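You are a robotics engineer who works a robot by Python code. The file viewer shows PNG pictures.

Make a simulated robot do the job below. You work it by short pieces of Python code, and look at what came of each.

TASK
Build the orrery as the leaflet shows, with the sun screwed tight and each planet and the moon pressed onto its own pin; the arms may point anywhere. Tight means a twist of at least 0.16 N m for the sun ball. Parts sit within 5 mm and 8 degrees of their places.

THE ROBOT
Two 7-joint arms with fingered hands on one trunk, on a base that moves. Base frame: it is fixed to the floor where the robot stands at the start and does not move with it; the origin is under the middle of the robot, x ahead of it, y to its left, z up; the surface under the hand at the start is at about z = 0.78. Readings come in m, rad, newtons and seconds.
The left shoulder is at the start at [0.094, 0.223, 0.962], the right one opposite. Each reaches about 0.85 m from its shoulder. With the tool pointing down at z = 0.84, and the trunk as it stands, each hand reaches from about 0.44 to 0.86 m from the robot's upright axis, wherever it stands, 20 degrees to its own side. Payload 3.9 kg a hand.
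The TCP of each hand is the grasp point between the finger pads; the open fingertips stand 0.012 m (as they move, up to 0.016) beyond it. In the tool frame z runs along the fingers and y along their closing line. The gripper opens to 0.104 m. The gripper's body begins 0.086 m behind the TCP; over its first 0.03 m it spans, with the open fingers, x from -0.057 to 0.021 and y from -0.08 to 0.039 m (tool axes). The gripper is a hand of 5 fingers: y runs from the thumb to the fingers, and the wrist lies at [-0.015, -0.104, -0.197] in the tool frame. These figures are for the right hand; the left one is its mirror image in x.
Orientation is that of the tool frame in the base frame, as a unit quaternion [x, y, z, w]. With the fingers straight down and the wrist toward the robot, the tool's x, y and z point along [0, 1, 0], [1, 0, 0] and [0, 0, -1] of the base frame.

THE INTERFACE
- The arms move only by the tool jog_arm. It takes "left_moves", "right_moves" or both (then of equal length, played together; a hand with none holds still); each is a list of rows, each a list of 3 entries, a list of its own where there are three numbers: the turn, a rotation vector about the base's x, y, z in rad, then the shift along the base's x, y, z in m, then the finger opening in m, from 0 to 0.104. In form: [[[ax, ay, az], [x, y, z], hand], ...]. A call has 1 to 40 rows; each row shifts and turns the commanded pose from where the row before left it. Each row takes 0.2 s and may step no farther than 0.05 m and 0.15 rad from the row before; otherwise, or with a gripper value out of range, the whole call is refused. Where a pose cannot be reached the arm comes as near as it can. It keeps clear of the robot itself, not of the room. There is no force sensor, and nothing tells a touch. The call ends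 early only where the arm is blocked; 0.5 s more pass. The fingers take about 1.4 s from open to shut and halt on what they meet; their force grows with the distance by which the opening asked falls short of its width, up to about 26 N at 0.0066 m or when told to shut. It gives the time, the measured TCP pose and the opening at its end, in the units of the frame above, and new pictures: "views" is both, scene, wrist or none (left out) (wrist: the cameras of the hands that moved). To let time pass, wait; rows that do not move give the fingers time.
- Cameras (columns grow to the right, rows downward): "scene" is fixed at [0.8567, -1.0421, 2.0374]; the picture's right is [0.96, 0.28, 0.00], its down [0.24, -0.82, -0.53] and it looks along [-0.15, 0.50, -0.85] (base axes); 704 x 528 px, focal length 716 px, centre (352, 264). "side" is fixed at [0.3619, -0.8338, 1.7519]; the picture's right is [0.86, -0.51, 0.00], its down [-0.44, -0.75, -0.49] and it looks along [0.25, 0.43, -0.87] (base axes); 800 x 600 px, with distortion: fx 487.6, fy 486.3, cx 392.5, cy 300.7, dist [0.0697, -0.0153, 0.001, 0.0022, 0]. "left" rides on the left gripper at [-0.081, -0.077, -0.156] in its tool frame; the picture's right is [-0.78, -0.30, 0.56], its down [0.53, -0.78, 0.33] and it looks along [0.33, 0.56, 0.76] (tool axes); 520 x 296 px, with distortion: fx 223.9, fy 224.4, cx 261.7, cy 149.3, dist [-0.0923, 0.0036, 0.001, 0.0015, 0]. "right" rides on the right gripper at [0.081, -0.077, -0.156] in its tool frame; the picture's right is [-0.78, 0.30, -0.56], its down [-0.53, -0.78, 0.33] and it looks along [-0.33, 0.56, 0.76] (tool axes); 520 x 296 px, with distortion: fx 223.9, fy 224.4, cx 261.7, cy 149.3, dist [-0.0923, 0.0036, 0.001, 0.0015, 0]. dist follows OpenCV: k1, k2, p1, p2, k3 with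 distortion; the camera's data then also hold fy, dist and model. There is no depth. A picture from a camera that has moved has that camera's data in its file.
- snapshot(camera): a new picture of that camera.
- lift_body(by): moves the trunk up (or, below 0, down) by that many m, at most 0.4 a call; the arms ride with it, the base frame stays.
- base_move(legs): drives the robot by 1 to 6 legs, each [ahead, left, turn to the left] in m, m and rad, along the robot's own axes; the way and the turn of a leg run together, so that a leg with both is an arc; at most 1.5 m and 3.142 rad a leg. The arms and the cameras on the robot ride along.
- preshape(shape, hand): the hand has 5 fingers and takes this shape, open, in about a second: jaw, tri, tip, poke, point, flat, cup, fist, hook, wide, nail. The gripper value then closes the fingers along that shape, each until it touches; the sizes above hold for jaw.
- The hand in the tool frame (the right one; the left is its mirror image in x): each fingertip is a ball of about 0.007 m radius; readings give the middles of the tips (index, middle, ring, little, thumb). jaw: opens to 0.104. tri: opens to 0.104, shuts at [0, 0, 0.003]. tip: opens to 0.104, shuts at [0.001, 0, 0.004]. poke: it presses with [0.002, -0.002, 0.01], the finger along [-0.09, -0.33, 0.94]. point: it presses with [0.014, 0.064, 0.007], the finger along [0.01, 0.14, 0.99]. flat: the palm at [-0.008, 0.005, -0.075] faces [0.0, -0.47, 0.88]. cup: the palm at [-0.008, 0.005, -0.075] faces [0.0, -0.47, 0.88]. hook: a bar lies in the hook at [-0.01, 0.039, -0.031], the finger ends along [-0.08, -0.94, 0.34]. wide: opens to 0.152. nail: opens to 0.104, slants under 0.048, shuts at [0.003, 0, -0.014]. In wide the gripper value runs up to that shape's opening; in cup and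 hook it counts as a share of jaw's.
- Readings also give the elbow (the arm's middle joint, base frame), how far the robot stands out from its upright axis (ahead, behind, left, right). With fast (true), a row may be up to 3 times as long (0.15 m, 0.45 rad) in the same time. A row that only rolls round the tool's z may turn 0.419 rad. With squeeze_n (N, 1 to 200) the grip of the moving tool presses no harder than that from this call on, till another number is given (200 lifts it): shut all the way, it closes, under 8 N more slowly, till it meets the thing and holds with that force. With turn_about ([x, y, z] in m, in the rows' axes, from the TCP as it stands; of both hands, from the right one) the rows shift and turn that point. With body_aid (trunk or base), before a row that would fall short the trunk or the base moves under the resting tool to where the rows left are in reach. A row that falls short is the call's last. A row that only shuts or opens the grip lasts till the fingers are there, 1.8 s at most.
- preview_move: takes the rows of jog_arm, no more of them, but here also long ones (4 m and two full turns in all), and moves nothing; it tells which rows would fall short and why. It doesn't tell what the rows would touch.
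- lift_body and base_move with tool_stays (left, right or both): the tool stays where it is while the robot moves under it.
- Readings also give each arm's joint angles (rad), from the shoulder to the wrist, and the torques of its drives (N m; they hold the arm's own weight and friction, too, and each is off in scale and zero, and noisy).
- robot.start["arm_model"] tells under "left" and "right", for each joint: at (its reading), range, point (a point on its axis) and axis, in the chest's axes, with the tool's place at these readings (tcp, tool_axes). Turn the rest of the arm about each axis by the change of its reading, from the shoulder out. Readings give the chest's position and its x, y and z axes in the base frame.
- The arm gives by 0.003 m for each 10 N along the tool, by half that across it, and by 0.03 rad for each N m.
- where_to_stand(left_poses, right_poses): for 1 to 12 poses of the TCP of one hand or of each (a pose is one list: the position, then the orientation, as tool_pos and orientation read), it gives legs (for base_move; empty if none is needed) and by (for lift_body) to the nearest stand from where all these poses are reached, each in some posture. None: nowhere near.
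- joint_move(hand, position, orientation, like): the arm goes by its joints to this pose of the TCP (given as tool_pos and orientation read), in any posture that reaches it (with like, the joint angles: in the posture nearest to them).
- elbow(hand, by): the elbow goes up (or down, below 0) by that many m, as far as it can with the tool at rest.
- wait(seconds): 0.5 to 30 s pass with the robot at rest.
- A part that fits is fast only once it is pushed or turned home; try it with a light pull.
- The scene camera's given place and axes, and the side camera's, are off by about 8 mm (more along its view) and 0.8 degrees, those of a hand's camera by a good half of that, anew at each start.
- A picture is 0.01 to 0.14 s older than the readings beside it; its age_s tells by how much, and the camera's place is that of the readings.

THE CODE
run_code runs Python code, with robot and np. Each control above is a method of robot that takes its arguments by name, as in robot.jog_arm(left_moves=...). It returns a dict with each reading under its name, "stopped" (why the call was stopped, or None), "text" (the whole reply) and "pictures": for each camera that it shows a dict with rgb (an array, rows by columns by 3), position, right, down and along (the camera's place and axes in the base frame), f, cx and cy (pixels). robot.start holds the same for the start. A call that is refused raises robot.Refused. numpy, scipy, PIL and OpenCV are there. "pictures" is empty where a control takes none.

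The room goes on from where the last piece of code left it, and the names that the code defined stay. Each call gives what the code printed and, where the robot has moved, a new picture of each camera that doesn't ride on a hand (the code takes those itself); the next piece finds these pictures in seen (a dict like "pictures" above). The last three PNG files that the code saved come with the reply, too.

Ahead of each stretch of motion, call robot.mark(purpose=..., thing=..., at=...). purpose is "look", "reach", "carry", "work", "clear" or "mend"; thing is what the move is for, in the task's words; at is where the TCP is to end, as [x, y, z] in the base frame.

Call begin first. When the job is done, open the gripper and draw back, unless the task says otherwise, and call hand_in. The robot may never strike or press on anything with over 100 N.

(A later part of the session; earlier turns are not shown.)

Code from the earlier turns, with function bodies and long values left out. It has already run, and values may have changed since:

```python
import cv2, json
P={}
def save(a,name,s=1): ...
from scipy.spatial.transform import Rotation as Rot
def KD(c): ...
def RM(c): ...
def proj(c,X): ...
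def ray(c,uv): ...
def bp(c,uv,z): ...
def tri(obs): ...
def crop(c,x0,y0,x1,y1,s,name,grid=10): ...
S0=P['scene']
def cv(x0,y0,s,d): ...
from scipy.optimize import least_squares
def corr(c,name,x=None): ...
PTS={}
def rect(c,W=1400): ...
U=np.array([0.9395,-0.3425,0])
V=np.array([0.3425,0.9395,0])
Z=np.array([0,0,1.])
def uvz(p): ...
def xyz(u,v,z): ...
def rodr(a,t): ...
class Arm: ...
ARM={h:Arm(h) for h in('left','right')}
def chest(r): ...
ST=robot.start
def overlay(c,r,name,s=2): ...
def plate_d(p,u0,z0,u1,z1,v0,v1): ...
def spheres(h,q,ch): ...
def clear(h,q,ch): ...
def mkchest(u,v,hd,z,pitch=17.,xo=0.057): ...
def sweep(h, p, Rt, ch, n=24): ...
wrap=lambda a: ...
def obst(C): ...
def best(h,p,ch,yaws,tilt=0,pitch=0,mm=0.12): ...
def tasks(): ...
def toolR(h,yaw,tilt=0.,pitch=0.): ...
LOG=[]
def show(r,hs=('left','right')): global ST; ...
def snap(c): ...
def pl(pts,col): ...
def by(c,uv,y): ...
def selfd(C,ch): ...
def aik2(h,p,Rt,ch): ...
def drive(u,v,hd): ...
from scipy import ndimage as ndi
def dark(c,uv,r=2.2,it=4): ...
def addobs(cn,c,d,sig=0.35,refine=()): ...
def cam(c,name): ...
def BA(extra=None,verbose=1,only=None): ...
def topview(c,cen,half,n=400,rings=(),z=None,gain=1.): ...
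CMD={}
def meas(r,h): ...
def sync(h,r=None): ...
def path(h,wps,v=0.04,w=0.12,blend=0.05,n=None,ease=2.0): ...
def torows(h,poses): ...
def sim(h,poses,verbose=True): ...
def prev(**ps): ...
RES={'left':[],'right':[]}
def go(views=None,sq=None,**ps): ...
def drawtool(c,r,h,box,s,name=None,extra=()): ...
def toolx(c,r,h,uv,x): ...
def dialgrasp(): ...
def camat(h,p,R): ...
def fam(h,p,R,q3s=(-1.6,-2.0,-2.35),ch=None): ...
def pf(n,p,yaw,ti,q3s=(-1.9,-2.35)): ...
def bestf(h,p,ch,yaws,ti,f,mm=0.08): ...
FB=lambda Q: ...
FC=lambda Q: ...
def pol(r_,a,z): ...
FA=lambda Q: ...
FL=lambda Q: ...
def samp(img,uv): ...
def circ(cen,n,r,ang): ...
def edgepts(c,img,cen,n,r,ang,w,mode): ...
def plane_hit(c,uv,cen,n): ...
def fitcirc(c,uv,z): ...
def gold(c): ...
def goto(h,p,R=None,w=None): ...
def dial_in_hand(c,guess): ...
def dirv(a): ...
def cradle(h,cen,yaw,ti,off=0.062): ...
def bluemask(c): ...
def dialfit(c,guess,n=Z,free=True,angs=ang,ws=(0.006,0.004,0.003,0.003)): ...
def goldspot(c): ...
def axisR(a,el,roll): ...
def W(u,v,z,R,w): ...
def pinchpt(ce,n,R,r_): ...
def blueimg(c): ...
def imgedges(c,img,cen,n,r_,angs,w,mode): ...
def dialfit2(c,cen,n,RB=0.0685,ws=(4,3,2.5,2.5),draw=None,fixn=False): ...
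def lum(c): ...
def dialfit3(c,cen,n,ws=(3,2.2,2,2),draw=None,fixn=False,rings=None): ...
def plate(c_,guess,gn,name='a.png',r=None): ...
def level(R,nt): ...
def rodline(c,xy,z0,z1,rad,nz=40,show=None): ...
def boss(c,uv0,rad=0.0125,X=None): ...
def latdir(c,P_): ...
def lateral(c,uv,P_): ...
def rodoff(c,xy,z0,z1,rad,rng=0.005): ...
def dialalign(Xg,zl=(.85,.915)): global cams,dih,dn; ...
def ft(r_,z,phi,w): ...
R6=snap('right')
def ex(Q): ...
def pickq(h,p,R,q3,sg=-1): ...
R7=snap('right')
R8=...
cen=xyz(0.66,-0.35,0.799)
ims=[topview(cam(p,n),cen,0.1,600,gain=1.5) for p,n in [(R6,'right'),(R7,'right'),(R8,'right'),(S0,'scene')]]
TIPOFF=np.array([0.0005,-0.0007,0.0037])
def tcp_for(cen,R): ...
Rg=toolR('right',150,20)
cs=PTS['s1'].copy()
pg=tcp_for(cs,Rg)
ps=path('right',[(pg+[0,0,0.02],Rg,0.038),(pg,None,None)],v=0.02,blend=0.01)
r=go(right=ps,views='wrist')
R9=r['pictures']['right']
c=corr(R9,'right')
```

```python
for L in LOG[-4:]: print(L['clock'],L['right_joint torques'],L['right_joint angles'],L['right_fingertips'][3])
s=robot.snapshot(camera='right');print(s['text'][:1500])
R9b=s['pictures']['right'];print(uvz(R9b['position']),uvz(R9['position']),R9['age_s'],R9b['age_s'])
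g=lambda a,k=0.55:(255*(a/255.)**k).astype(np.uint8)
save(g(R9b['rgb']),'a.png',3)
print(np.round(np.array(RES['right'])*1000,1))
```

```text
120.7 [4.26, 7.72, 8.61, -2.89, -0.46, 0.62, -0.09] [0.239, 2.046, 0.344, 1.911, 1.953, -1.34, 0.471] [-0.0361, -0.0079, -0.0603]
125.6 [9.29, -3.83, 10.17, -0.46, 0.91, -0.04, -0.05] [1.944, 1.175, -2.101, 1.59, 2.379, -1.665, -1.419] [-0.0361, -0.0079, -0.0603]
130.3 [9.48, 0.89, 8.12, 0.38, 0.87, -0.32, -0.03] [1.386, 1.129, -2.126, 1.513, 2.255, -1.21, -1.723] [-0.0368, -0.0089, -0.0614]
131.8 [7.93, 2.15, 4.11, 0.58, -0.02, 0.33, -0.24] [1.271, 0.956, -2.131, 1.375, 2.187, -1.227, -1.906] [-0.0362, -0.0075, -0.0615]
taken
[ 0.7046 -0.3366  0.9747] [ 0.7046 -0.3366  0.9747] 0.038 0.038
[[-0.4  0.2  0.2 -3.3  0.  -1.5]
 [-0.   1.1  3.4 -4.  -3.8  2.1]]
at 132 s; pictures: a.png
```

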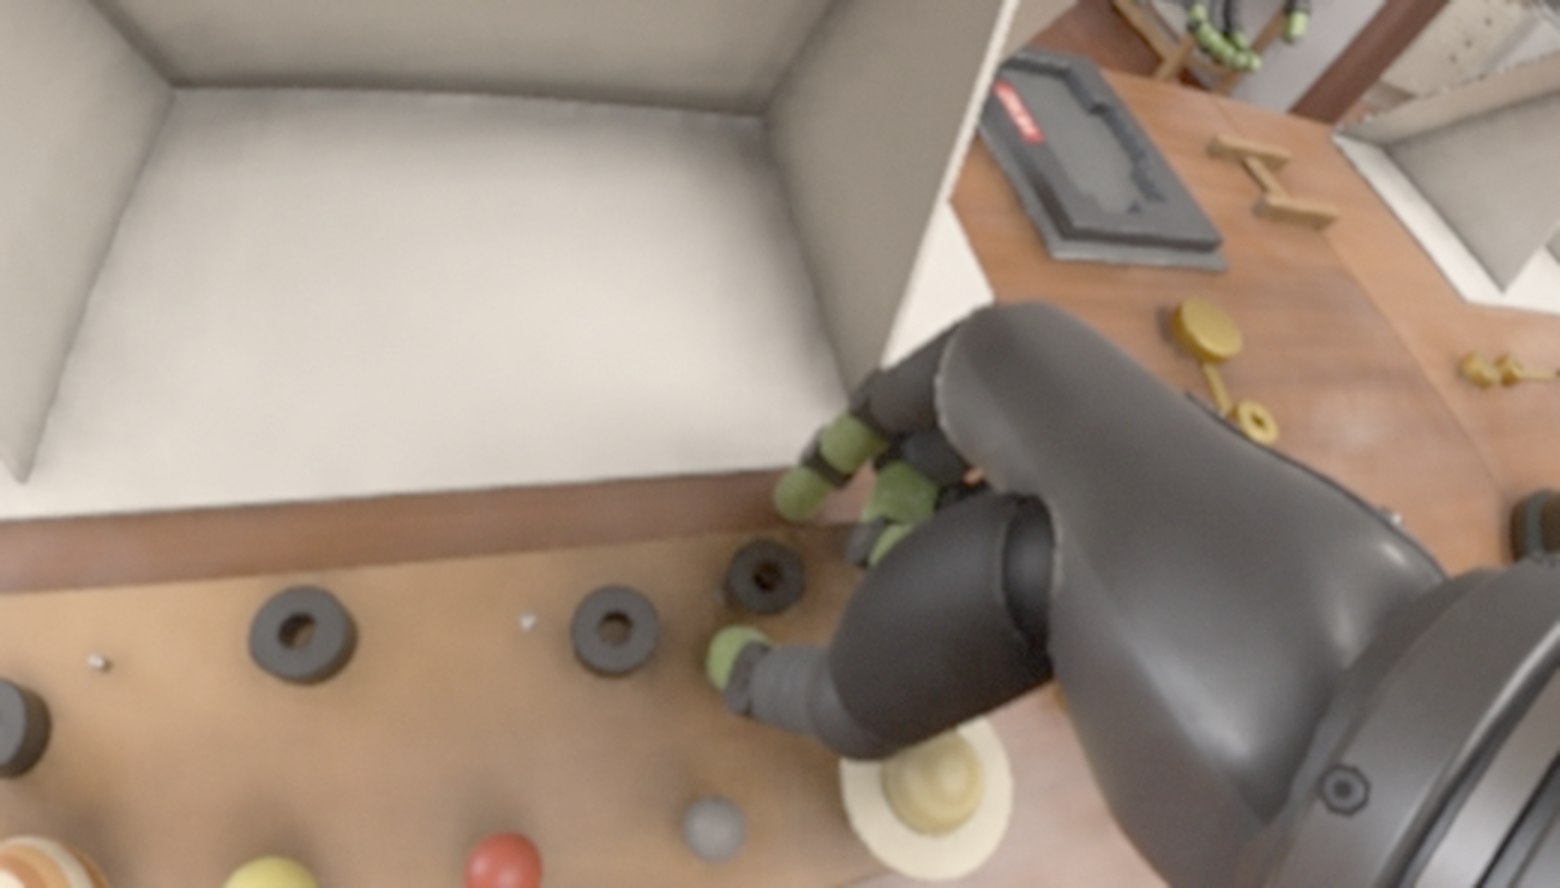

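```python
seenq=[]
for L in LOG:
    q=np.array(L['right_joint angles'])
    if not seenq or np.abs(q-seenq[-1]).max()>0.02: seenq.append(q);print(L['clock'],q,L['right_joint torques'])
```

```text
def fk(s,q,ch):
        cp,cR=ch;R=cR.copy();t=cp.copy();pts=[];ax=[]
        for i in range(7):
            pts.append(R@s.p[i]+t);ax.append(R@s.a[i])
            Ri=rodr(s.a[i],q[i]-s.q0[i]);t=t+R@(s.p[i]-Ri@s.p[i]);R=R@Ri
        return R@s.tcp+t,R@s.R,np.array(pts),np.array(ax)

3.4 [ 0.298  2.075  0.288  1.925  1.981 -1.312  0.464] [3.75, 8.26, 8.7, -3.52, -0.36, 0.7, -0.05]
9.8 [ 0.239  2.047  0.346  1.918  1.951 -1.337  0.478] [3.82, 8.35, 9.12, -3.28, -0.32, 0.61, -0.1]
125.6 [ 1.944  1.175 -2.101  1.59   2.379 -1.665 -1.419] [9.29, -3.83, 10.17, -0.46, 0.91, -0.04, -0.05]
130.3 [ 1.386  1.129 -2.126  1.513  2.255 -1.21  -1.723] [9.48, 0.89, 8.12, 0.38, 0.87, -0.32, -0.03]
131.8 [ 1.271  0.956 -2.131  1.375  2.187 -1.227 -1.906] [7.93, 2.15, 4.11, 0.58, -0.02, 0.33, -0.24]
at 132 s; pictures: none, as the robot has not moved
```

```python
def greg(h,q,ch):
    t,R,pts,ax=ARM[h].fk(q,ch);sg=1 if h=='right' else -1
    def col(X,n): # unit upward force at X carried by the first n joints
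        o=np.zeros(7);o[:n]=np.cross(X-pts[:n],Z)@np.eye(3)@np.ones((3,))*0+(np.cross(X-pts[:n],Z)*ax[:n]).sum(1);return o
    cols=[col(pts[3],3),col(pts[5],4),col(pts[5]+R@[0,.05,.1],7)]
    for d in ([sg*.1,0,0],[0,.1,0],[0,0,.1]): cols.append(col(pts[5]+R@d,7)-col(pts[5],7))
    cols.append(col(pts[1],1))
    return np.array(cols).T
def gfit(data):
    A=np.vstack([greg(h,np.array(L[h+'_joint angles']),chest(L)) for h,L in data]);b=np.concatenate([L[h+'_joint torques'] for h,L in data])
    w=np.tile([1,1,1,1.5,4,4,4],len(data));x=np.linalg.lstsq(np.vstack([A*w[:,None],0.01*np.eye(7)]),np.r_[b*w,np.zeros(7)],rcond=None)[0];return x,(b-A@x).reshape(-1,7)
free=[('right',L) for L in LOG if L['clock'] in (3.4,9.8,125.6,130.3)]
GX,res=gfit(free);print(GX,res.round(2))
def text(h,L):
    q=np.array(L[h+'_joint angles']);return np.array(L[h+'_joint torques'])-greg(h,q,chest(L))@GX
d=text('right',ST)-res[-1];print(d.round(2))
t,R,pts,ax=ARM['right'].fk(np.array(ST['right_joint angles']),chest(ST))
J=np.r_[np.cross(ax,t-pts).T,ax.T];w=np.array([1,1,1,1.5,4,4,4])
A=J.T[:,[2,3,4]];x=np.linalg.lstsq(-A*w[:,None],d*w,rcond=None)[0];print('Fz,Mx,My',x,'res',(d+A@x).round(2))
print('contact offset uv',uvz(np.array([-x[2],x[1],0])/x[0]))
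```

```text
[15.6757 13.1697  9.3979 -1.2393  3.6825 -4.1083 -1.8475] [[-1.89  0.21  2.63  0.83  0.11 -0.    0.02]
 [-2.05  0.15  2.99  0.92  0.16 -0.09 -0.03]
 [-2.04 -0.72  2.78  0.42  0.09  0.06  0.14]
 [-0.81 -0.69  2.42 -0.14  0.24  0.02  0.16]]
[-2.37  0.63 -3.3   0.28 -0.83  0.78 -0.21]
Fz,Mx,My [10.502   0.1603 -0.3643] res [ 0.72  1.03 -1.49  0.86 -0.19 -0.07 -0.19]
contact offset uv [0.0274 0.0262 0.    ]
at 132 s; pictures: none, as the robot has not moved
```

```python
sc=corr(seen['scene'],'scene')
sc2=dict(sc);sc2['rgb']=g(sc['rgb'],0.6)
drawtool(sc2,ST,'right',np.array([230,280,350,370]),10,'a.png')
a=P['left']['rgb'][:,::-1];b=P['right']['rgb']
save(np.vstack([g(a),g(b)]),'b.png',2)
print(robot.start['left_fingertips'],robot.start['right_fingertips'])
```

```text
[[-0.0061, 0.0576, 0.0033], [0.0111, 0.0591, 0.0044], [0.0271, 0.0602, -0.0009], [0.0431, 0.0567, -0.0188], [-0.0007, -0.0585, 0.0026]] [[0.006, 0.0582, 0.0035], [-0.011, 0.0592, 0.0041], [-0.0283, 0.0586, -0.0003], [-0.0426, 0.0571, -0.0198], [0.0009, -0.0599, 0.002]]
at 132 s; pictures: a.png, b.png
```

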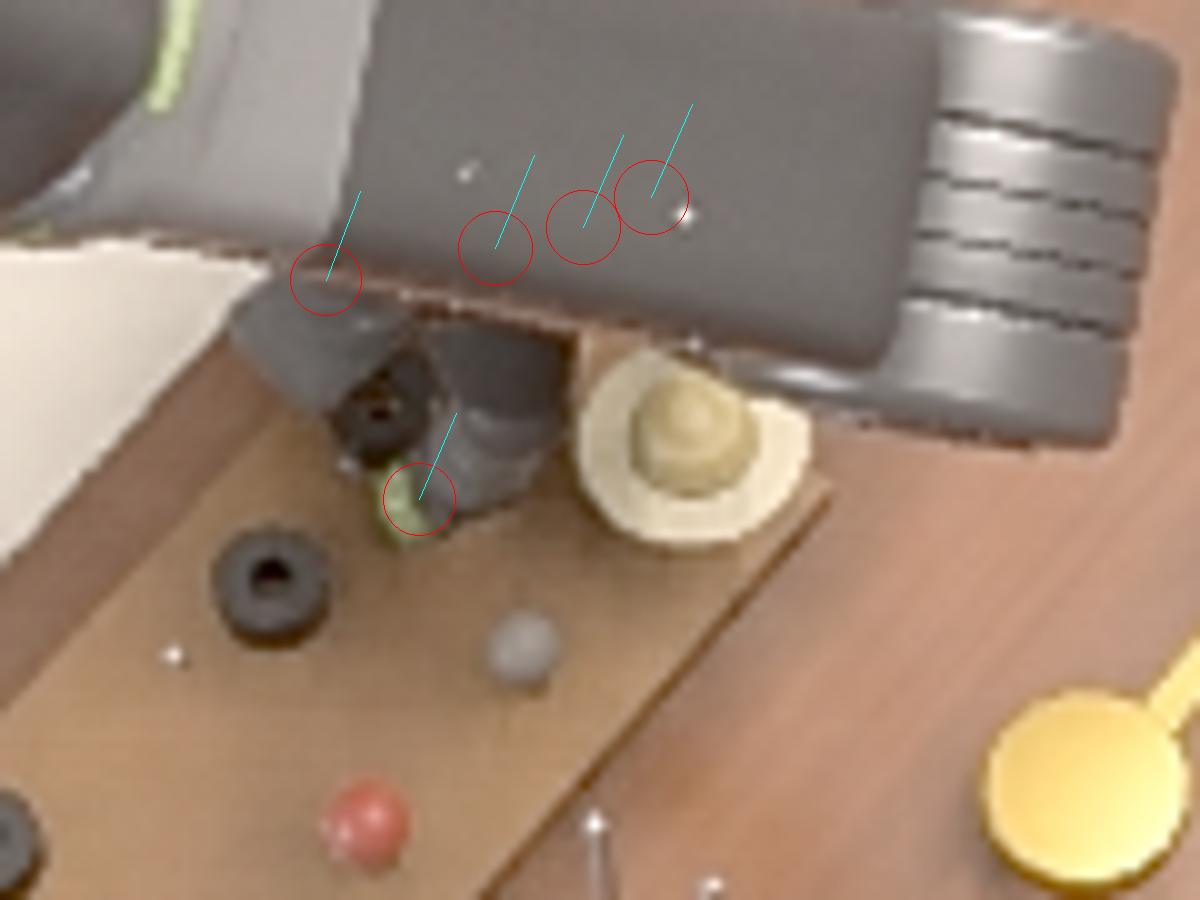

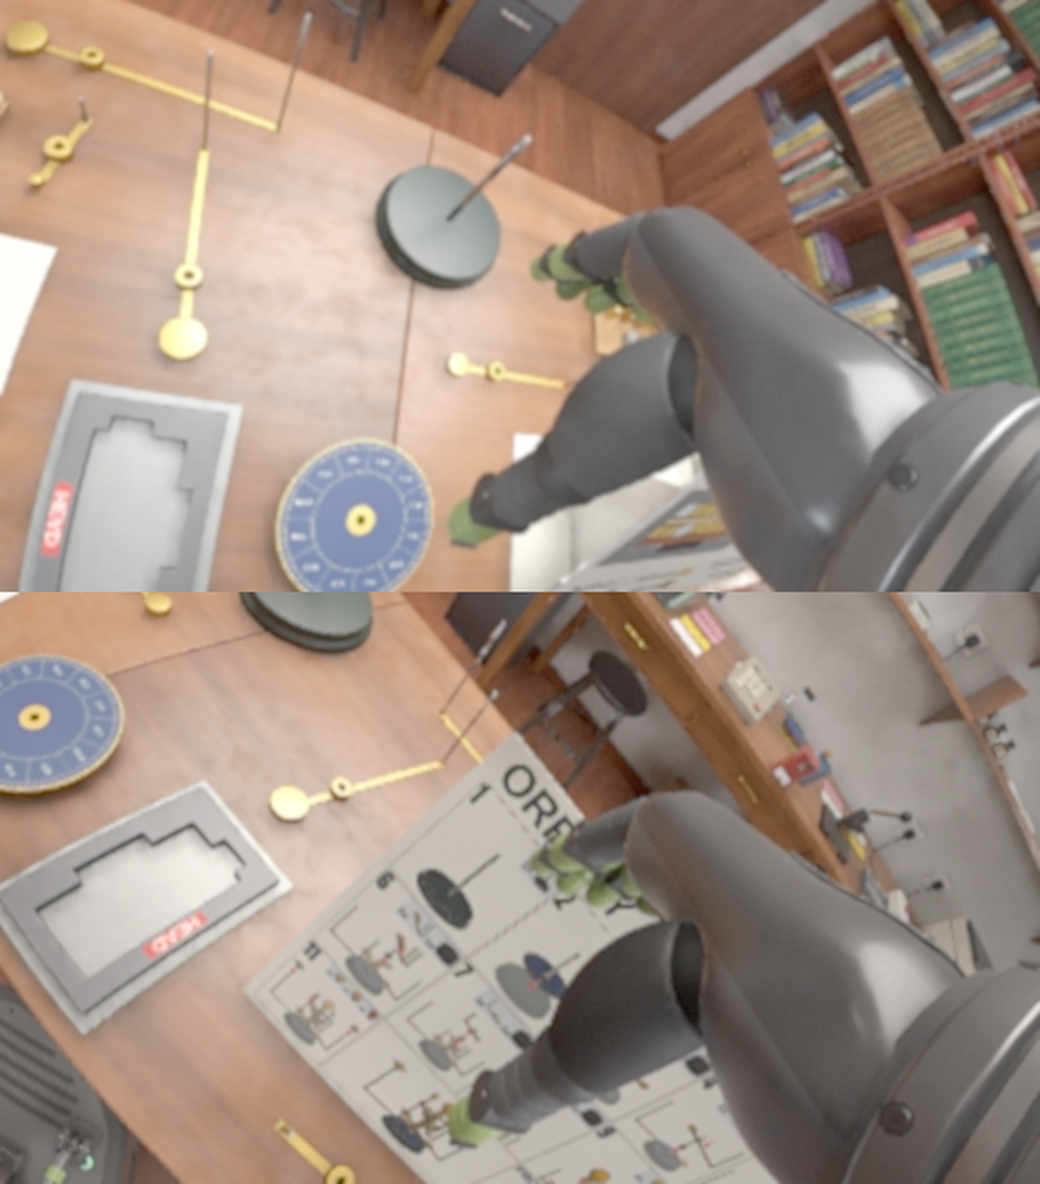

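```python
p1=CMD['right'][0]+xyz(-0.0002,0.0006,0.0040)
robot.mark(purpose='reach',thing='first spacer',at=p1.tolist())
r=go(right=[(p1,Rg,0.030),(p1,Rg,0.0)],views='wrist',sq=8)
R10=r['pictures']['right'];c=corr(R10,'right');c['rgb']=g(c['rgb'])
drawtool(c,ST,'right',np.array([200,130,320,230]),9,'a.png',extra=[(circ(PTS['s1'],Z,0.011,np.linspace(0,6.3,40))-meas(ST,'right')[0])@meas(ST,'right')[1]])
print(ST['right_fingertips'],ST['right_joint torques'],(text('right',ST)-res[-1]).round(2))
```

```text
right meas-cmd uvz [0.9179 0.3249 0.5941] mm [-0.0011 -0.0021 -0.0056]
clock 133.2 stopped None
right uvz [ 0.652  -0.2786  0.8029] w 0.0223 q [ 1.27  0.96 -2.13  1.38  2.19 -1.23 -1.91] el [ 0.65   -0.4188  1.2053] clr 0.033
["right joints allow a turn about the tool's z of: [1.222, -1.745]"]
[[0.0009, 0.015, 0.0026], [-0.0088, -0.0042, -0.0563], [-0.025, -0.0074, -0.064], [-0.0359, -0.0076, -0.0692], [0.0012, -0.0154, 0.003]] [10.04, 2.47, 6.41, 0.88, 0.48, -0.19, -0.06] [-0.22  0.94 -1.01  0.57 -0.33  0.26 -0.03]
at 133 s; pictures: scene, side, a.png
```

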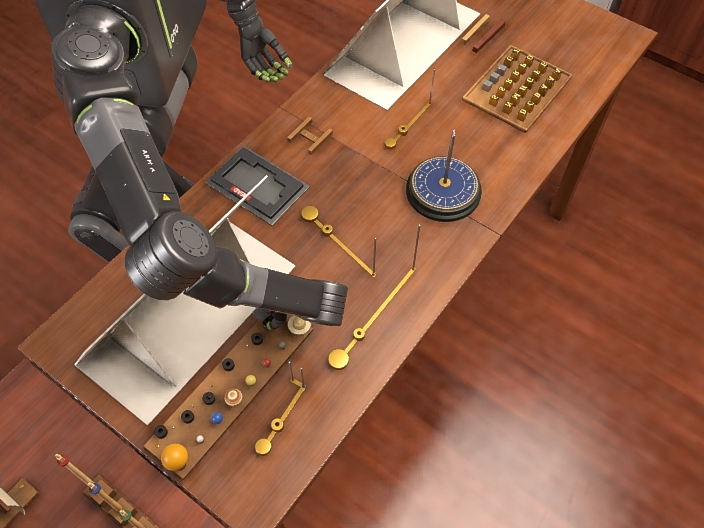

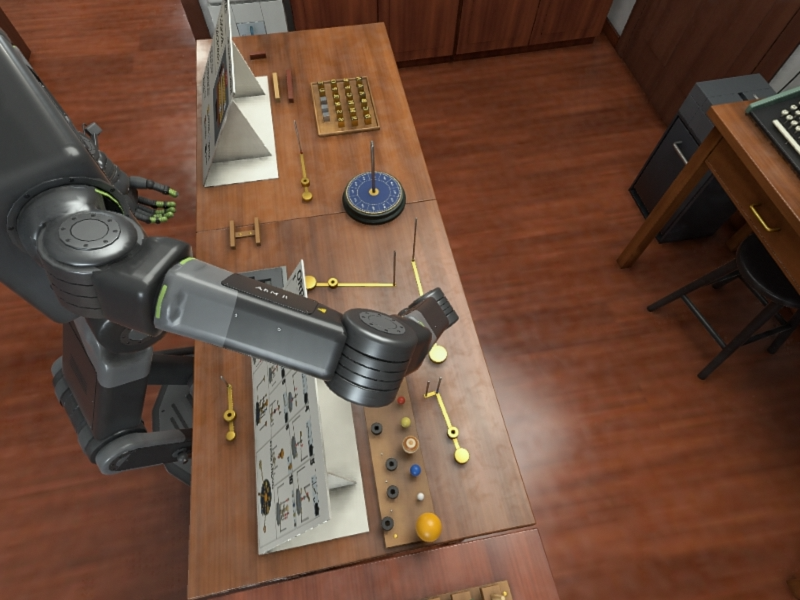

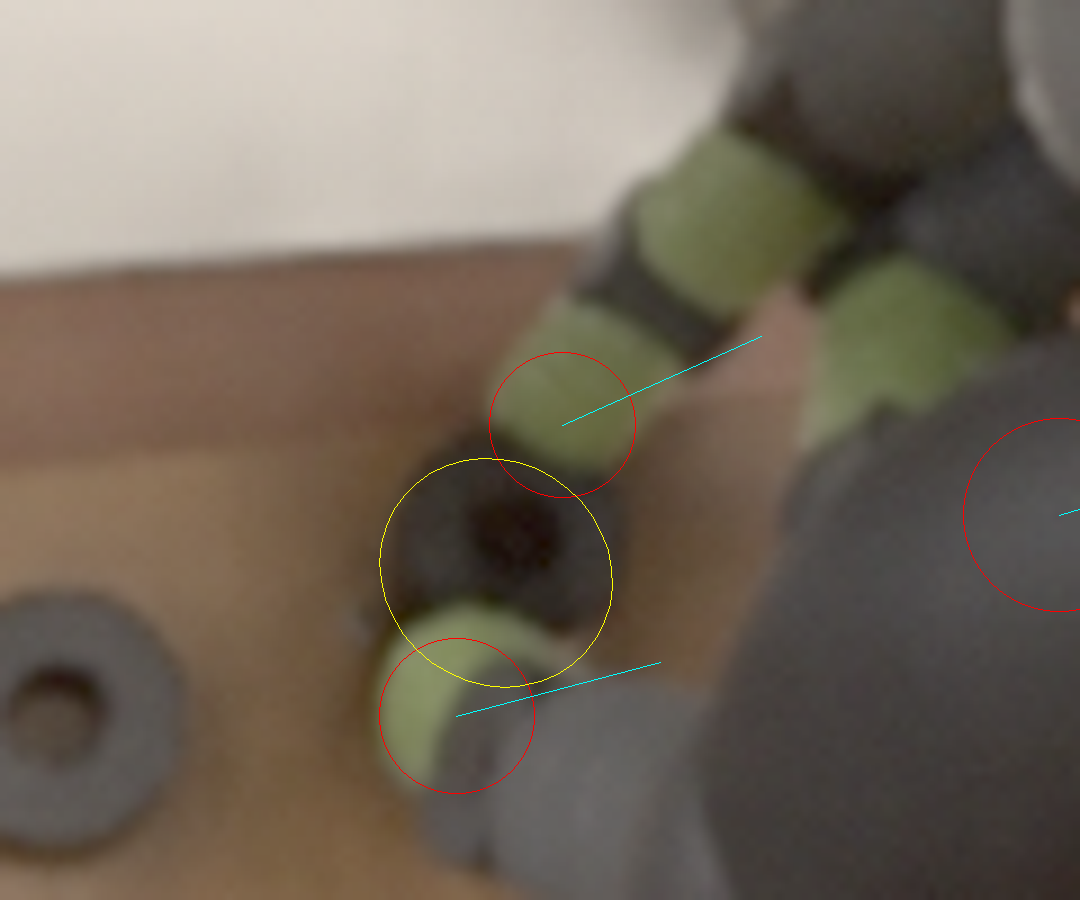

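```python
def stack(name,n=6):
    ps=[snap(name) for _ in range(n)];c=dict(ps[0]);c['rgb']=np.mean([p['rgb'].astype(float) for p in ps],0);print('noise',np.abs(ps[0]['rgb'].astype(float)-ps[1]['rgb']).mean());return c
c=stack('right',4)
def enh(a,lo=0,hi=120,k=0.7): return (255*np.clip((a-lo)/(hi-lo),0,1)**k).astype(np.uint8)
i1=crop(enh(R9['rgb'].astype(float)),230,150,295,230,10,None);i2=crop(enh(c['rgb']),230,150,295,230,10,None)
save(np.hstack([np.array(i1),np.array(i2)]),'a.png')
i1=crop(enh(sc['rgb'].astype(float),0,200),250,305,290,345,15,None);i2=crop(enh(seen['scene']['rgb'].astype(float),0,200),250,305,290,345,15,None)
save(np.hstack([np.array(i1),np.array(i2)]),'b.png')
```

```text
noise 9.83723795911296
at 133 s; pictures: a.png, b.png
```

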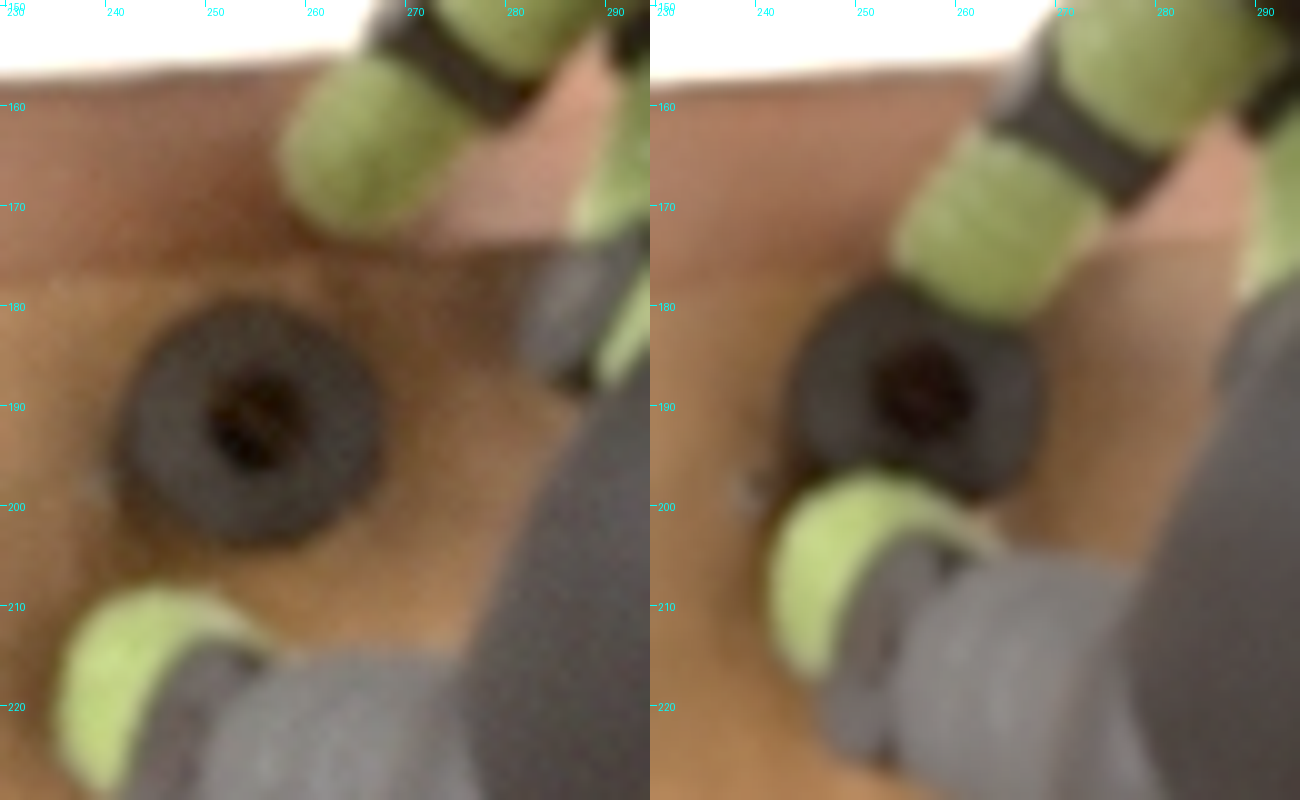

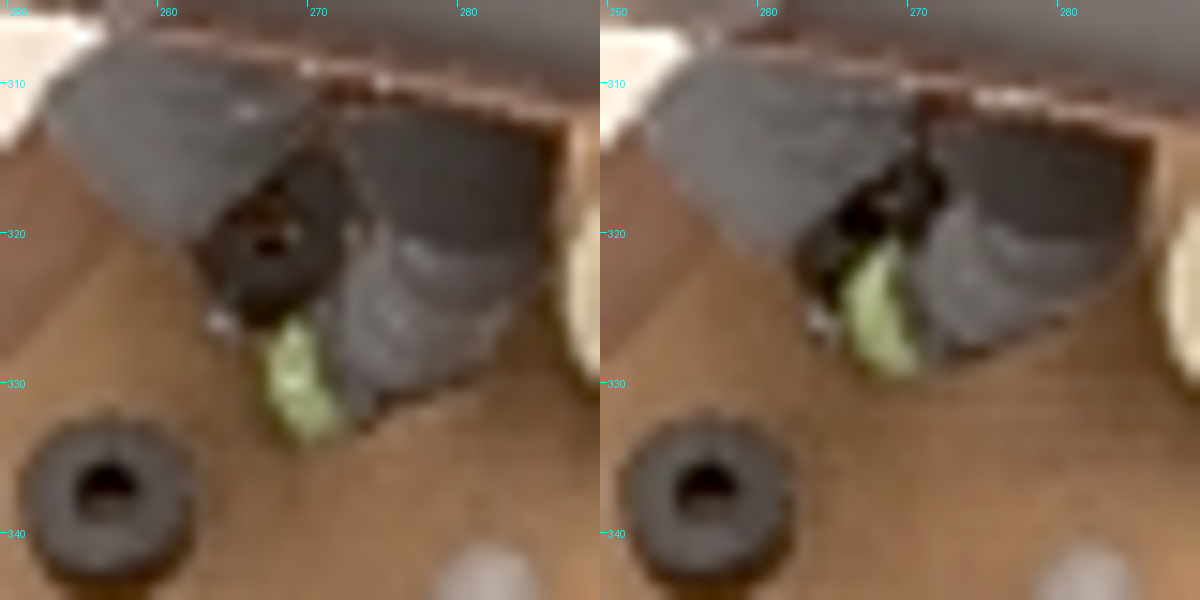

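```python
ims=[np.array(crop(p['rgb'],260,295,330,365,7,None,grid=0)) for p in (S0,sc,seen['scene'])]
a=np.hstack(ims)
ims=[topview(cam(p,'right'),PTS['bSa'],0.04,490,rings=(0.023,),gain=1.2) for p in (R8,R9,R10)]
save(np.vstack([a,np.hstack(ims)]),'a.png')
```

```text
at 133 s; pictures: a.png
```

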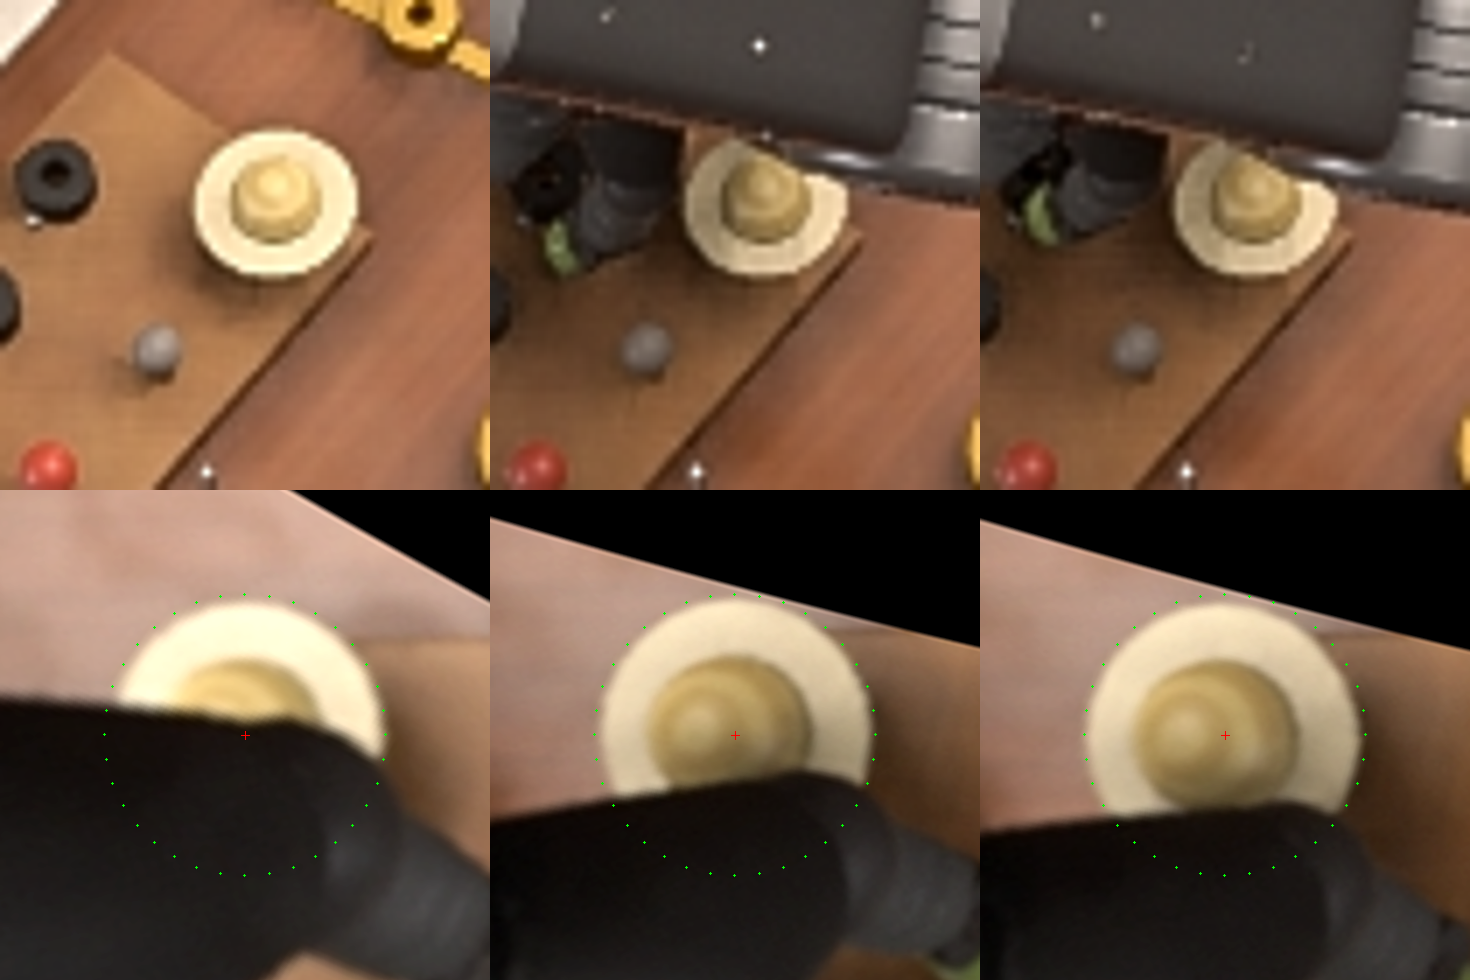

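```python
p2=p1+[0,0,0.010]
robot.mark(purpose='carry',thing='first spacer',at=p2.tolist())
r=go(right=[(p1+[0,0,0.004],Rg,0.0),(p2,Rg,0.0)],views='wrist')
R11=r['pictures']['right']
i1=crop(enh(R10['rgb'].astype(float)),230,150,295,230,10,None);i2=crop(enh(R11['rgb'].astype(float)),230,150,295,230,10,None)
save(np.hstack([np.array(i1),np.array(i2)]),'a.png')
print(ST['right_fingertips'],ST['right_joint torques'],(text('right',ST)-res[-1]).round(2))
```

```text
right meas-cmd uvz [ 0.0626  1.5032 -0.4059] mm [ 0.0002 -0.0031 -0.0029]
clock 134.0 stopped None
right uvz [ 0.6511 -0.2775  0.8119] w 0.0195 q [ 1.29  0.98 -2.13  1.41  2.18 -1.24 -1.89] el [ 0.6486 -0.4247  1.2092] clr 0.036
["right joints allow a turn about the tool's z of: [1.222, -1.745]"]
[[0.001, 0.0148, 0.0041], [-0.0082, -0.0024, -0.0592], [-0.0252, -0.0037, -0.0646], [-0.0375, -0.005, -0.069], [-0.0002, -0.0158, 0.0025]] [10.07, 2.27, 7.19, 0.38, 0.63, -0.42, -0.1] [-0.12  0.88 -0.36  0.02 -0.19  0.02 -0.07]
at 134 s; pictures: scene, side, a.png
```

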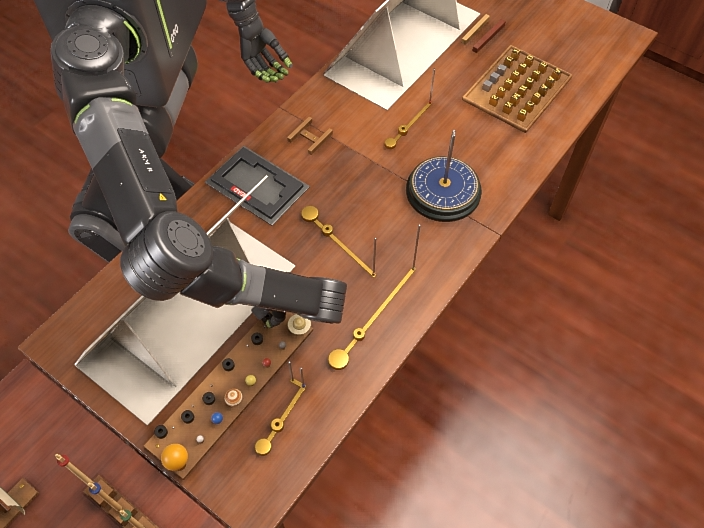

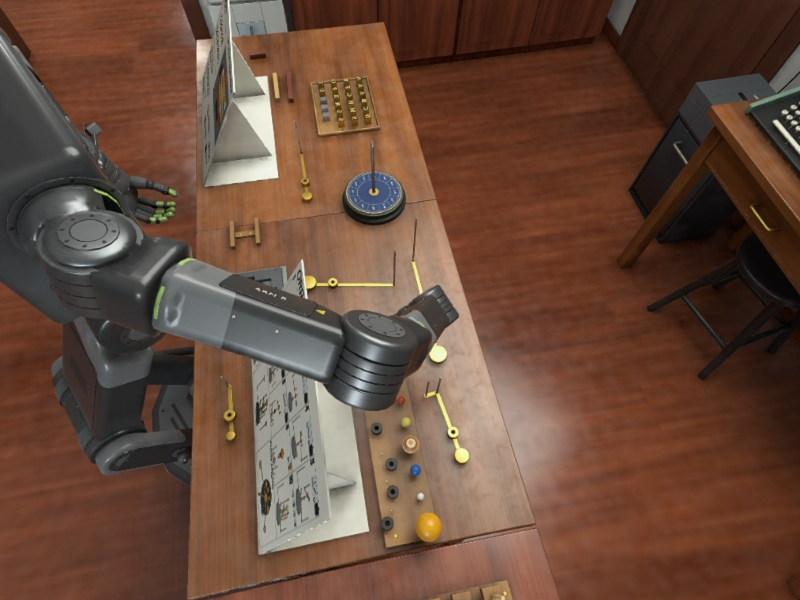

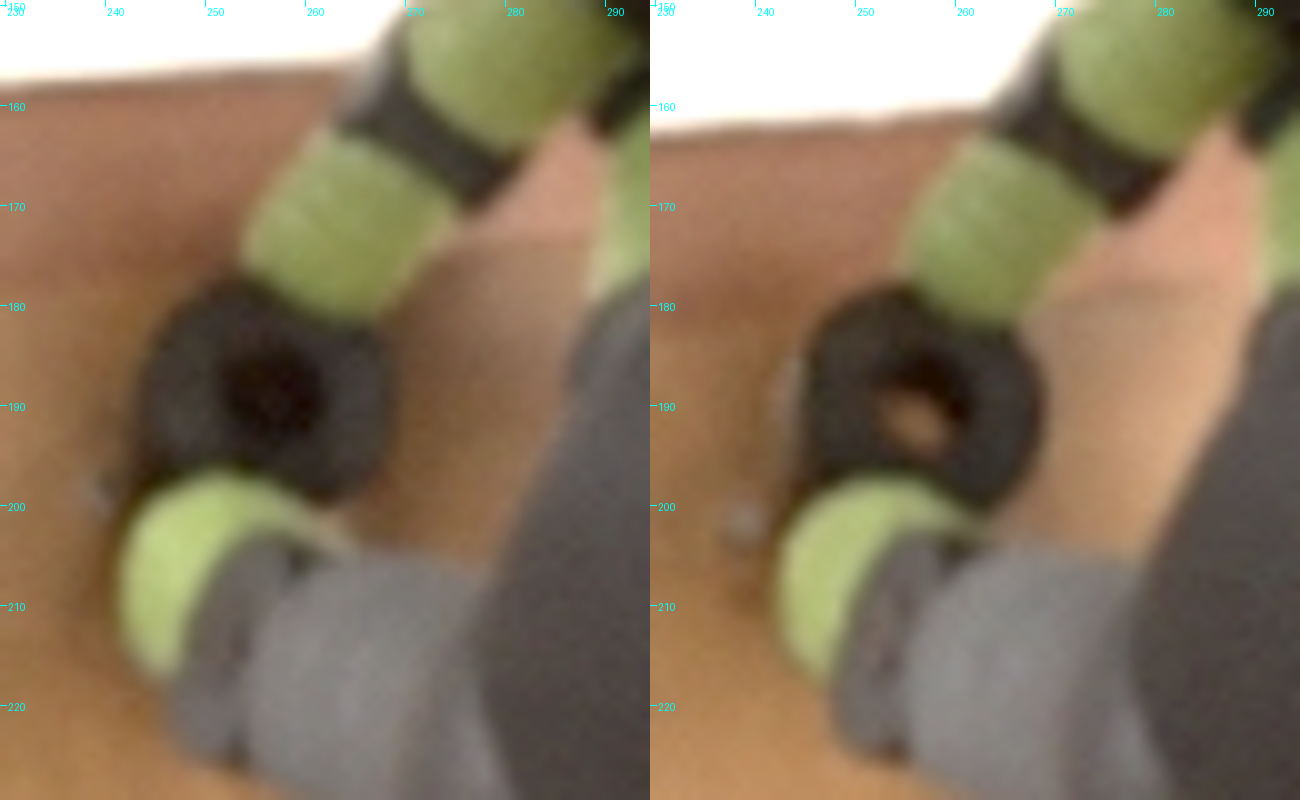

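```python
from scipy.optimize import minimize
def rays(c,uv):
    K,D=KD(c);x=cv2.undistortPoints(np.array(uv,np.float64).reshape(-1,1,2),K,D).reshape(-1,2)
    d=np.c_[x,np.ones(len(x))]@RM(c);return d/np.linalg.norm(d,axis=1)[:,None]
class Patch:
    def __init__(s,c,uv,half,ss=4):
        s.c=c;s.x0=int(round(uv[0]))-half;s.y0=int(round(uv[1]))-half;s.n=2*half+1;s.ss=ss
        t=(np.arange(s.n*ss)+.5)/ss-.5;a,b=np.meshgrid(s.x0+t,s.y0+t);s.d=rays(c,np.c_[a.ravel(),b.ravel()]);s.o=c['position']
        yy=np.clip(np.arange(s.y0,s.y0+s.n),0,c['rgb'].shape[0]-1);xx=np.clip(np.arange(s.x0,s.x0+s.n),0,c['rgb'].shape[1]-1)
        s.img=c['rgb'][np.ix_(yy,xx)].astype(float);s.X,s.Y=np.meshgrid(np.linspace(-1,1,s.n),np.linspace(-1,1,s.n));s.px,s.py=np.meshgrid(s.x0+np.arange(s.n),s.y0+np.arange(s.n))
    def down(s,m,sig): return ndi.gaussian_filter(m.reshape(s.n,s.ss,s.n,s.ss).mean((1,3)),sig,mode='nearest')
    def ring(s,cen,n,Ro,Ri,H,sig=0.9):
        n=n/np.linalg.norm(n);o=s.o-cen;dn=s.d@n;e=np.linalg.norm(o)/s.c['f']/s.ss
        P0=o+s.d*(-(o@n)/dn)[:,None];P1=o+s.d*(-(o@n+H)/dn)[:,None]+H*n
        r0=np.linalg.norm(P0,axis=1);r1=np.linalg.norm(P1,axis=1);D=P1-P0;k=np.clip(-(P0*D).sum(1)/(D*D).sum(1),0,1);rm=np.linalg.norm(P0+k[:,None]*D,axis=1)
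        S=lambda x:np.clip(.5+x/e/1.5,0,1)
        hole=S(Ri-r0);disc=S(Ro-r0);sil=S(Ro-rm);thru=hole*S(Ri-r1)
        return [s.down(m,sig) for m in (disc-hole,hole-thru,thru,sil-disc,1-sil)]
    def fit(s,L,mask,order=(1,0,0,1,2)):
        cols=[]
        for l,o in zip(L,order):
            cols.append(l)
            if o>=1: cols+=[l*s.X,l*s.Y]
            if o>=2: cols+=[l*s.X*s.X,l*s.Y*s.Y,l*s.X*s.Y]
        A=np.stack([x.ravel() for x in cols],1);I=s.img.reshape(-1,3);m=mask.ravel()
        W=np.linalg.solve(A[m].T@A[m]+1e-2*np.eye(A.shape[1]),A[m].T@I[m]);M=A@W
        return (M-I)[m].ravel(),M.reshape(s.n,s.n,3)
def greenmask(img,dil=2):
    m=(img[...,1]>img[...,0]*1.02+2)&(img[...,1]>img[...,2]*1.25);return ndi.binary_dilation(m,iterations=dil)
def showfit(items,name,s=10,hi=140):
    rows=[]
    for pa,M,mask in items:
        a=enh(pa.img,0,hi);b=enh(np.where(mask[...,None],M,pa.img*0+[0,0,60]),0,hi)
        rows.append(np.vstack([cv2.resize(x,(360,360),interpolation=cv2.INTER_CUBIC) for x in (a,b)]))
    save(np.hstack(rows),name)
items=[]
for pic,k in [(R9,'s2'),(R9,'s3'),(R11,'s3'),(R8,'s3')]:
    c=cam(pic,'right');uv=proj(c,PTS[k])[0];pa=Patch(c,uv,22);rp=0.011*c['f']/np.linalg.norm(PTS[k]-c['position'])
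    mask=(np.hypot(pa.px-uv[0],pa.py-uv[1])<rp*1.1+5)&~greenmask(pa.img)
    def f(x,ret=0):
        r_,M=pa.fit(pa.ring(PTS[k]+xyz(x[0],x[1],0)*1e-3,Z,x[2]*1e-3,x[3]*1e-3,x[4]*1e-3,x[5]),mask);return M if ret else r_
    s=least_squares(f,[0.01,0.01,11,4.4,12,.9],diff_step=None,x_scale=1,jac='3-point',loss='soft_l1',f_scale=4);print(k,s.x.round(2),np.std(s.fun).round(2));items.append((pa,f(s.x,1),mask))
showfit(items,'a.png')
```

```text
s2 [ 0.46 -0.01 11.02  4.15  7.45  0.97] 2.66
s3 [ 0.29  0.24 11.    4.26  9.73  0.89] 2.86
s3 [ 0.34  1.51 11.09  4.28  9.72  0.86] 2.79
s3 [-0.44 -0.55 11.01  4.26  8.7   0.85] 3.62
at 134 s; pictures: a.png
```

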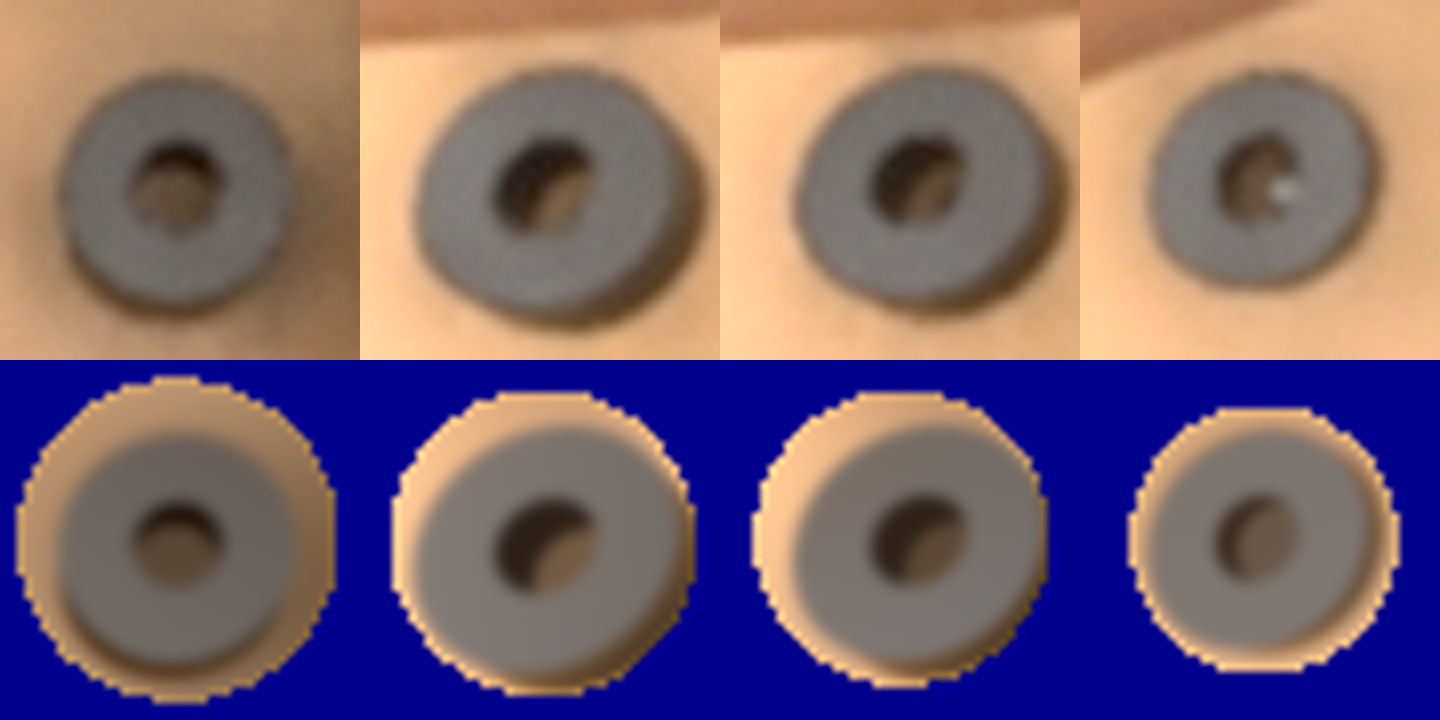

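```python
def polymask(pa,poly):
    m=np.zeros((pa.n,pa.n),np.uint8);cv2.fillPoly(m,[np.round(np.array(poly)-[pa.x0,pa.y0]).astype(np.int32)],1);return m>0
THUMB=[(240,207),(244,199),(251,195),(258,197),(264,201),(280,203),(300,240),(240,240)]
def fitring(pic,L,cen0,Ro=11.0,Ri=4.26,H=9.8,n0=Z,polys=(THUMB,),fixdepth=None,half=21,order=(1,0,0,1,2),extra=5,tiltsig=None):
    c=corr(pic,'right');uv=proj(c,cen0)[0];pa=Patch(c,uv,half);rp=Ro*1e-3*c['f']/np.linalg.norm(cen0-c['position'])
    mask=(np.hypot(pa.px-uv[0],pa.py-uv[1])<rp+extra)&~greenmask(pa.img)
    for po in polys: mask&=~polymask(pa,po)
    d=cen0-c['position'];d/=np.linalg.norm(d);a=np.cross(d,Z);a/=np.linalg.norm(a);b=np.cross(a,d)
    def pose(x): return cen0+1e-3*(x[0]*a+x[1]*b+x[2]*d),Rot.from_rotvec(np.radians(x[3]*U+x[4]*V)).apply(n0)
    def f(x,ret=0):
        ce,n=pose(x);r_,M=pa.fit(pa.ring(ce,n,Ro*1e-3,Ri*1e-3,H*1e-3,0.88),mask,order)
        return M if ret else np.r_[r_,x[2]*(fixdepth or 0),x[3:5]*(tiltsig or 0)]
    s=least_squares(f,np.full(5,0.01),x_scale=[1,1,5,5,5],jac='3-point',loss='soft_l1',f_scale=4);ce,n=pose(s.x);p,R=meas(L,'right')
    print('top',uvz(ce),'tool',((ce-p)@R*1000).round(2),'tilt deg uv',np.degrees(uvz(n)[:2]).round(1),'n tool',(n@R).round(3),'px',proj(c,ce)[0].round(2),'rms',np.std(s.fun).round(2))
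    return ce,n,(pa,f(s.x,1),mask)
items=[]
for pic,L in [(R9,LOG[-3]),(R10,LOG[-2]),(R11,LOG[-1])]:
    c=corr(pic,'right');p,R=meas(L,'right');c0=bp(c,(256.5,189.5) if pic is not R9 else (255,191.5),p[2]-0.003)
    ce,n,it=fitring(pic,L,c0,polys=(THUMB,) if pic is not R9 else ());items.append(it)
showfit(items,'a.png')
```

```text
top [ 0.6544 -0.2836  0.8082] tool [ 4.68 -5.65 -5.19] tilt deg uv [-9.9 -9.3] n tool [ 0.544  0.063 -0.836] px [255.07 191.69] rms 2.36
top [ 0.6572 -0.2873  0.8227] tool [ 11.34  -8.97 -16.95] tilt deg uv [27.1 15.4] n tool [-0.156 -0.274 -0.949] px [256.2  190.91] rms 3.44
top [ 0.6484 -0.277   0.806 ] tool [-1.15  2.63  5.9 ] tilt deg uv [ 0.7 -0.5] n tool [ 0.342 -0.017 -0.939] px [256.98 189.59] rms 2.82
at 134 s; pictures: a.png
```

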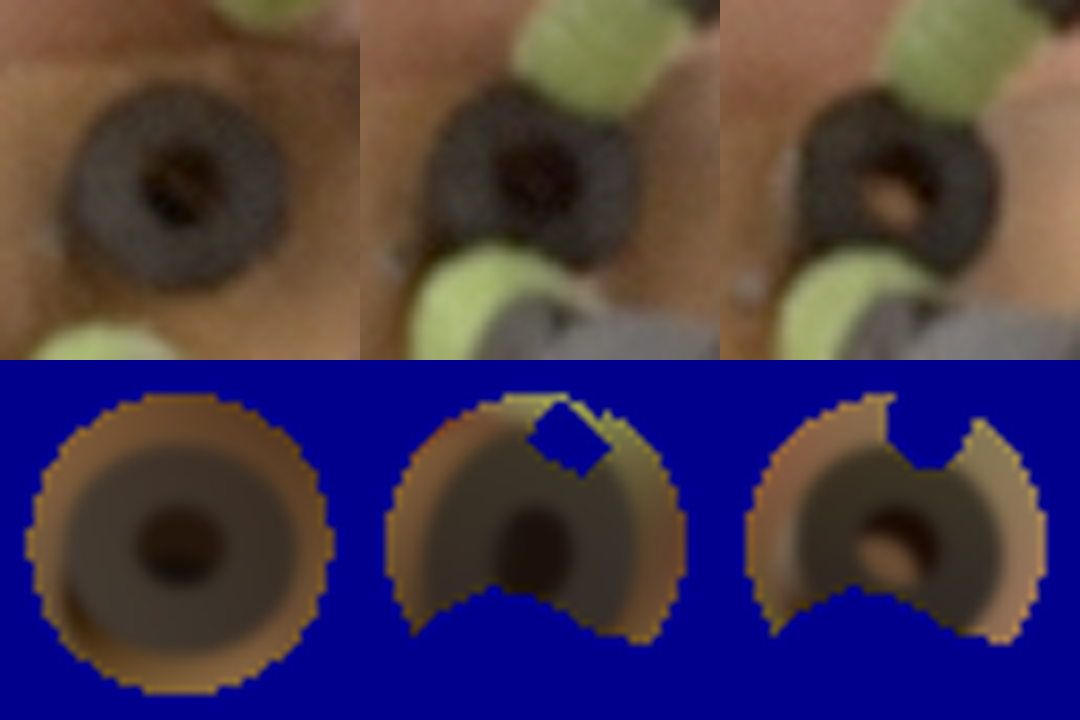

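```python
def heldoff(pic,L,uv,dz):
    c=corr(pic,'right');p,R=meas(L,'right');X=bp(c,uv,p[2]+dz);return (X-p)@R
HO=heldoff(R11,ST,(256.98,189.59),-0.0042);print(HO)
def over(R,HO,dztop,back=0.,yaw=None):
    """TCP so that the held top centre is dztop above the post tip and 'back' short of it along the tool's level x"""
    xh=R[:,0]*[1,1,0];xh/=np.linalg.norm(xh)
    return PTS['ptop']+[0,0,dztop]-back*xh-R@HO
Rp=toolR('right',35,20)
pa_=over(Rp,HO,0.017,0.020)
ps=path('right',[(CMD['right'][0]+xyz(0.005,0.01,0.07),None,None),(xyz(0.70,-0.12,1.0),toolR('right',100,20),None),(pa_-0.04*dirv(110)+[0,0,0.01],Rp,None),(pa_,None,None)],v=0.04,w=0.13,blend=0.06)
q,o=sim('right',ps);print(o[:,0].round(3));prev(right=ps)
q=np.array(ST['right_joint angles'])
for p,R,_ in ps[::3]:
    q,e=ARM['right'].ik(p,R,chest(ST),q);print(uvz(p).round(3),q.round(2))
```

```text
[-0.0004  0.0018  0.0043]
right n 20 min clr 0.045 @0 end 0.204 err 0.0002 margin 0.05 q [ 1.86  0.25 -2.37  1.47  1.18 -0.34  1.66] el [ 0.6651 -0.1916  1.3538]
[0.045 0.057 0.072 0.094 0.099 0.101 0.107 0.117 0.131 0.142 0.147 0.15  0.159 0.174 0.182 0.182 0.184 0.193 0.2   0.204]
every row is in reach
right fingertips at the last pose, as now bent (base frame): [[0.785, -0.088, 0.993], [0.776, -0.122, 1.049], [0.779, -0.14, 1.049], [0.781, -0.152, 1.049], [0.755, -0.098, 0.993]]
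[ 0.652 -0.276  0.831] [ 1.33  1.   -2.12  1.44  2.18 -1.28 -1.87]
[ 0.665 -0.237  0.907] [ 1.49  1.07 -2.08  1.55  2.26 -1.32 -1.62]
[ 0.685 -0.17   0.961] [ 1.58  1.08 -2.02  1.59  2.36 -1.18 -1.26]
[ 0.706 -0.099  0.997] [ 1.67  1.04 -2.02  1.65  2.37 -0.93 -0.86]
[ 0.728 -0.016  1.003] [ 1.75  0.89 -2.12  1.68  2.26 -0.58 -0.37]
[0.752 0.069 1.005] [ 1.96  0.53 -2.49  1.65  2.1  -0.16  0.37]
[0.763 0.158 1.001] [ 1.89  0.29 -2.4   1.5   1.17 -0.32  1.65]
at 134 s; pictures: scene, side
```

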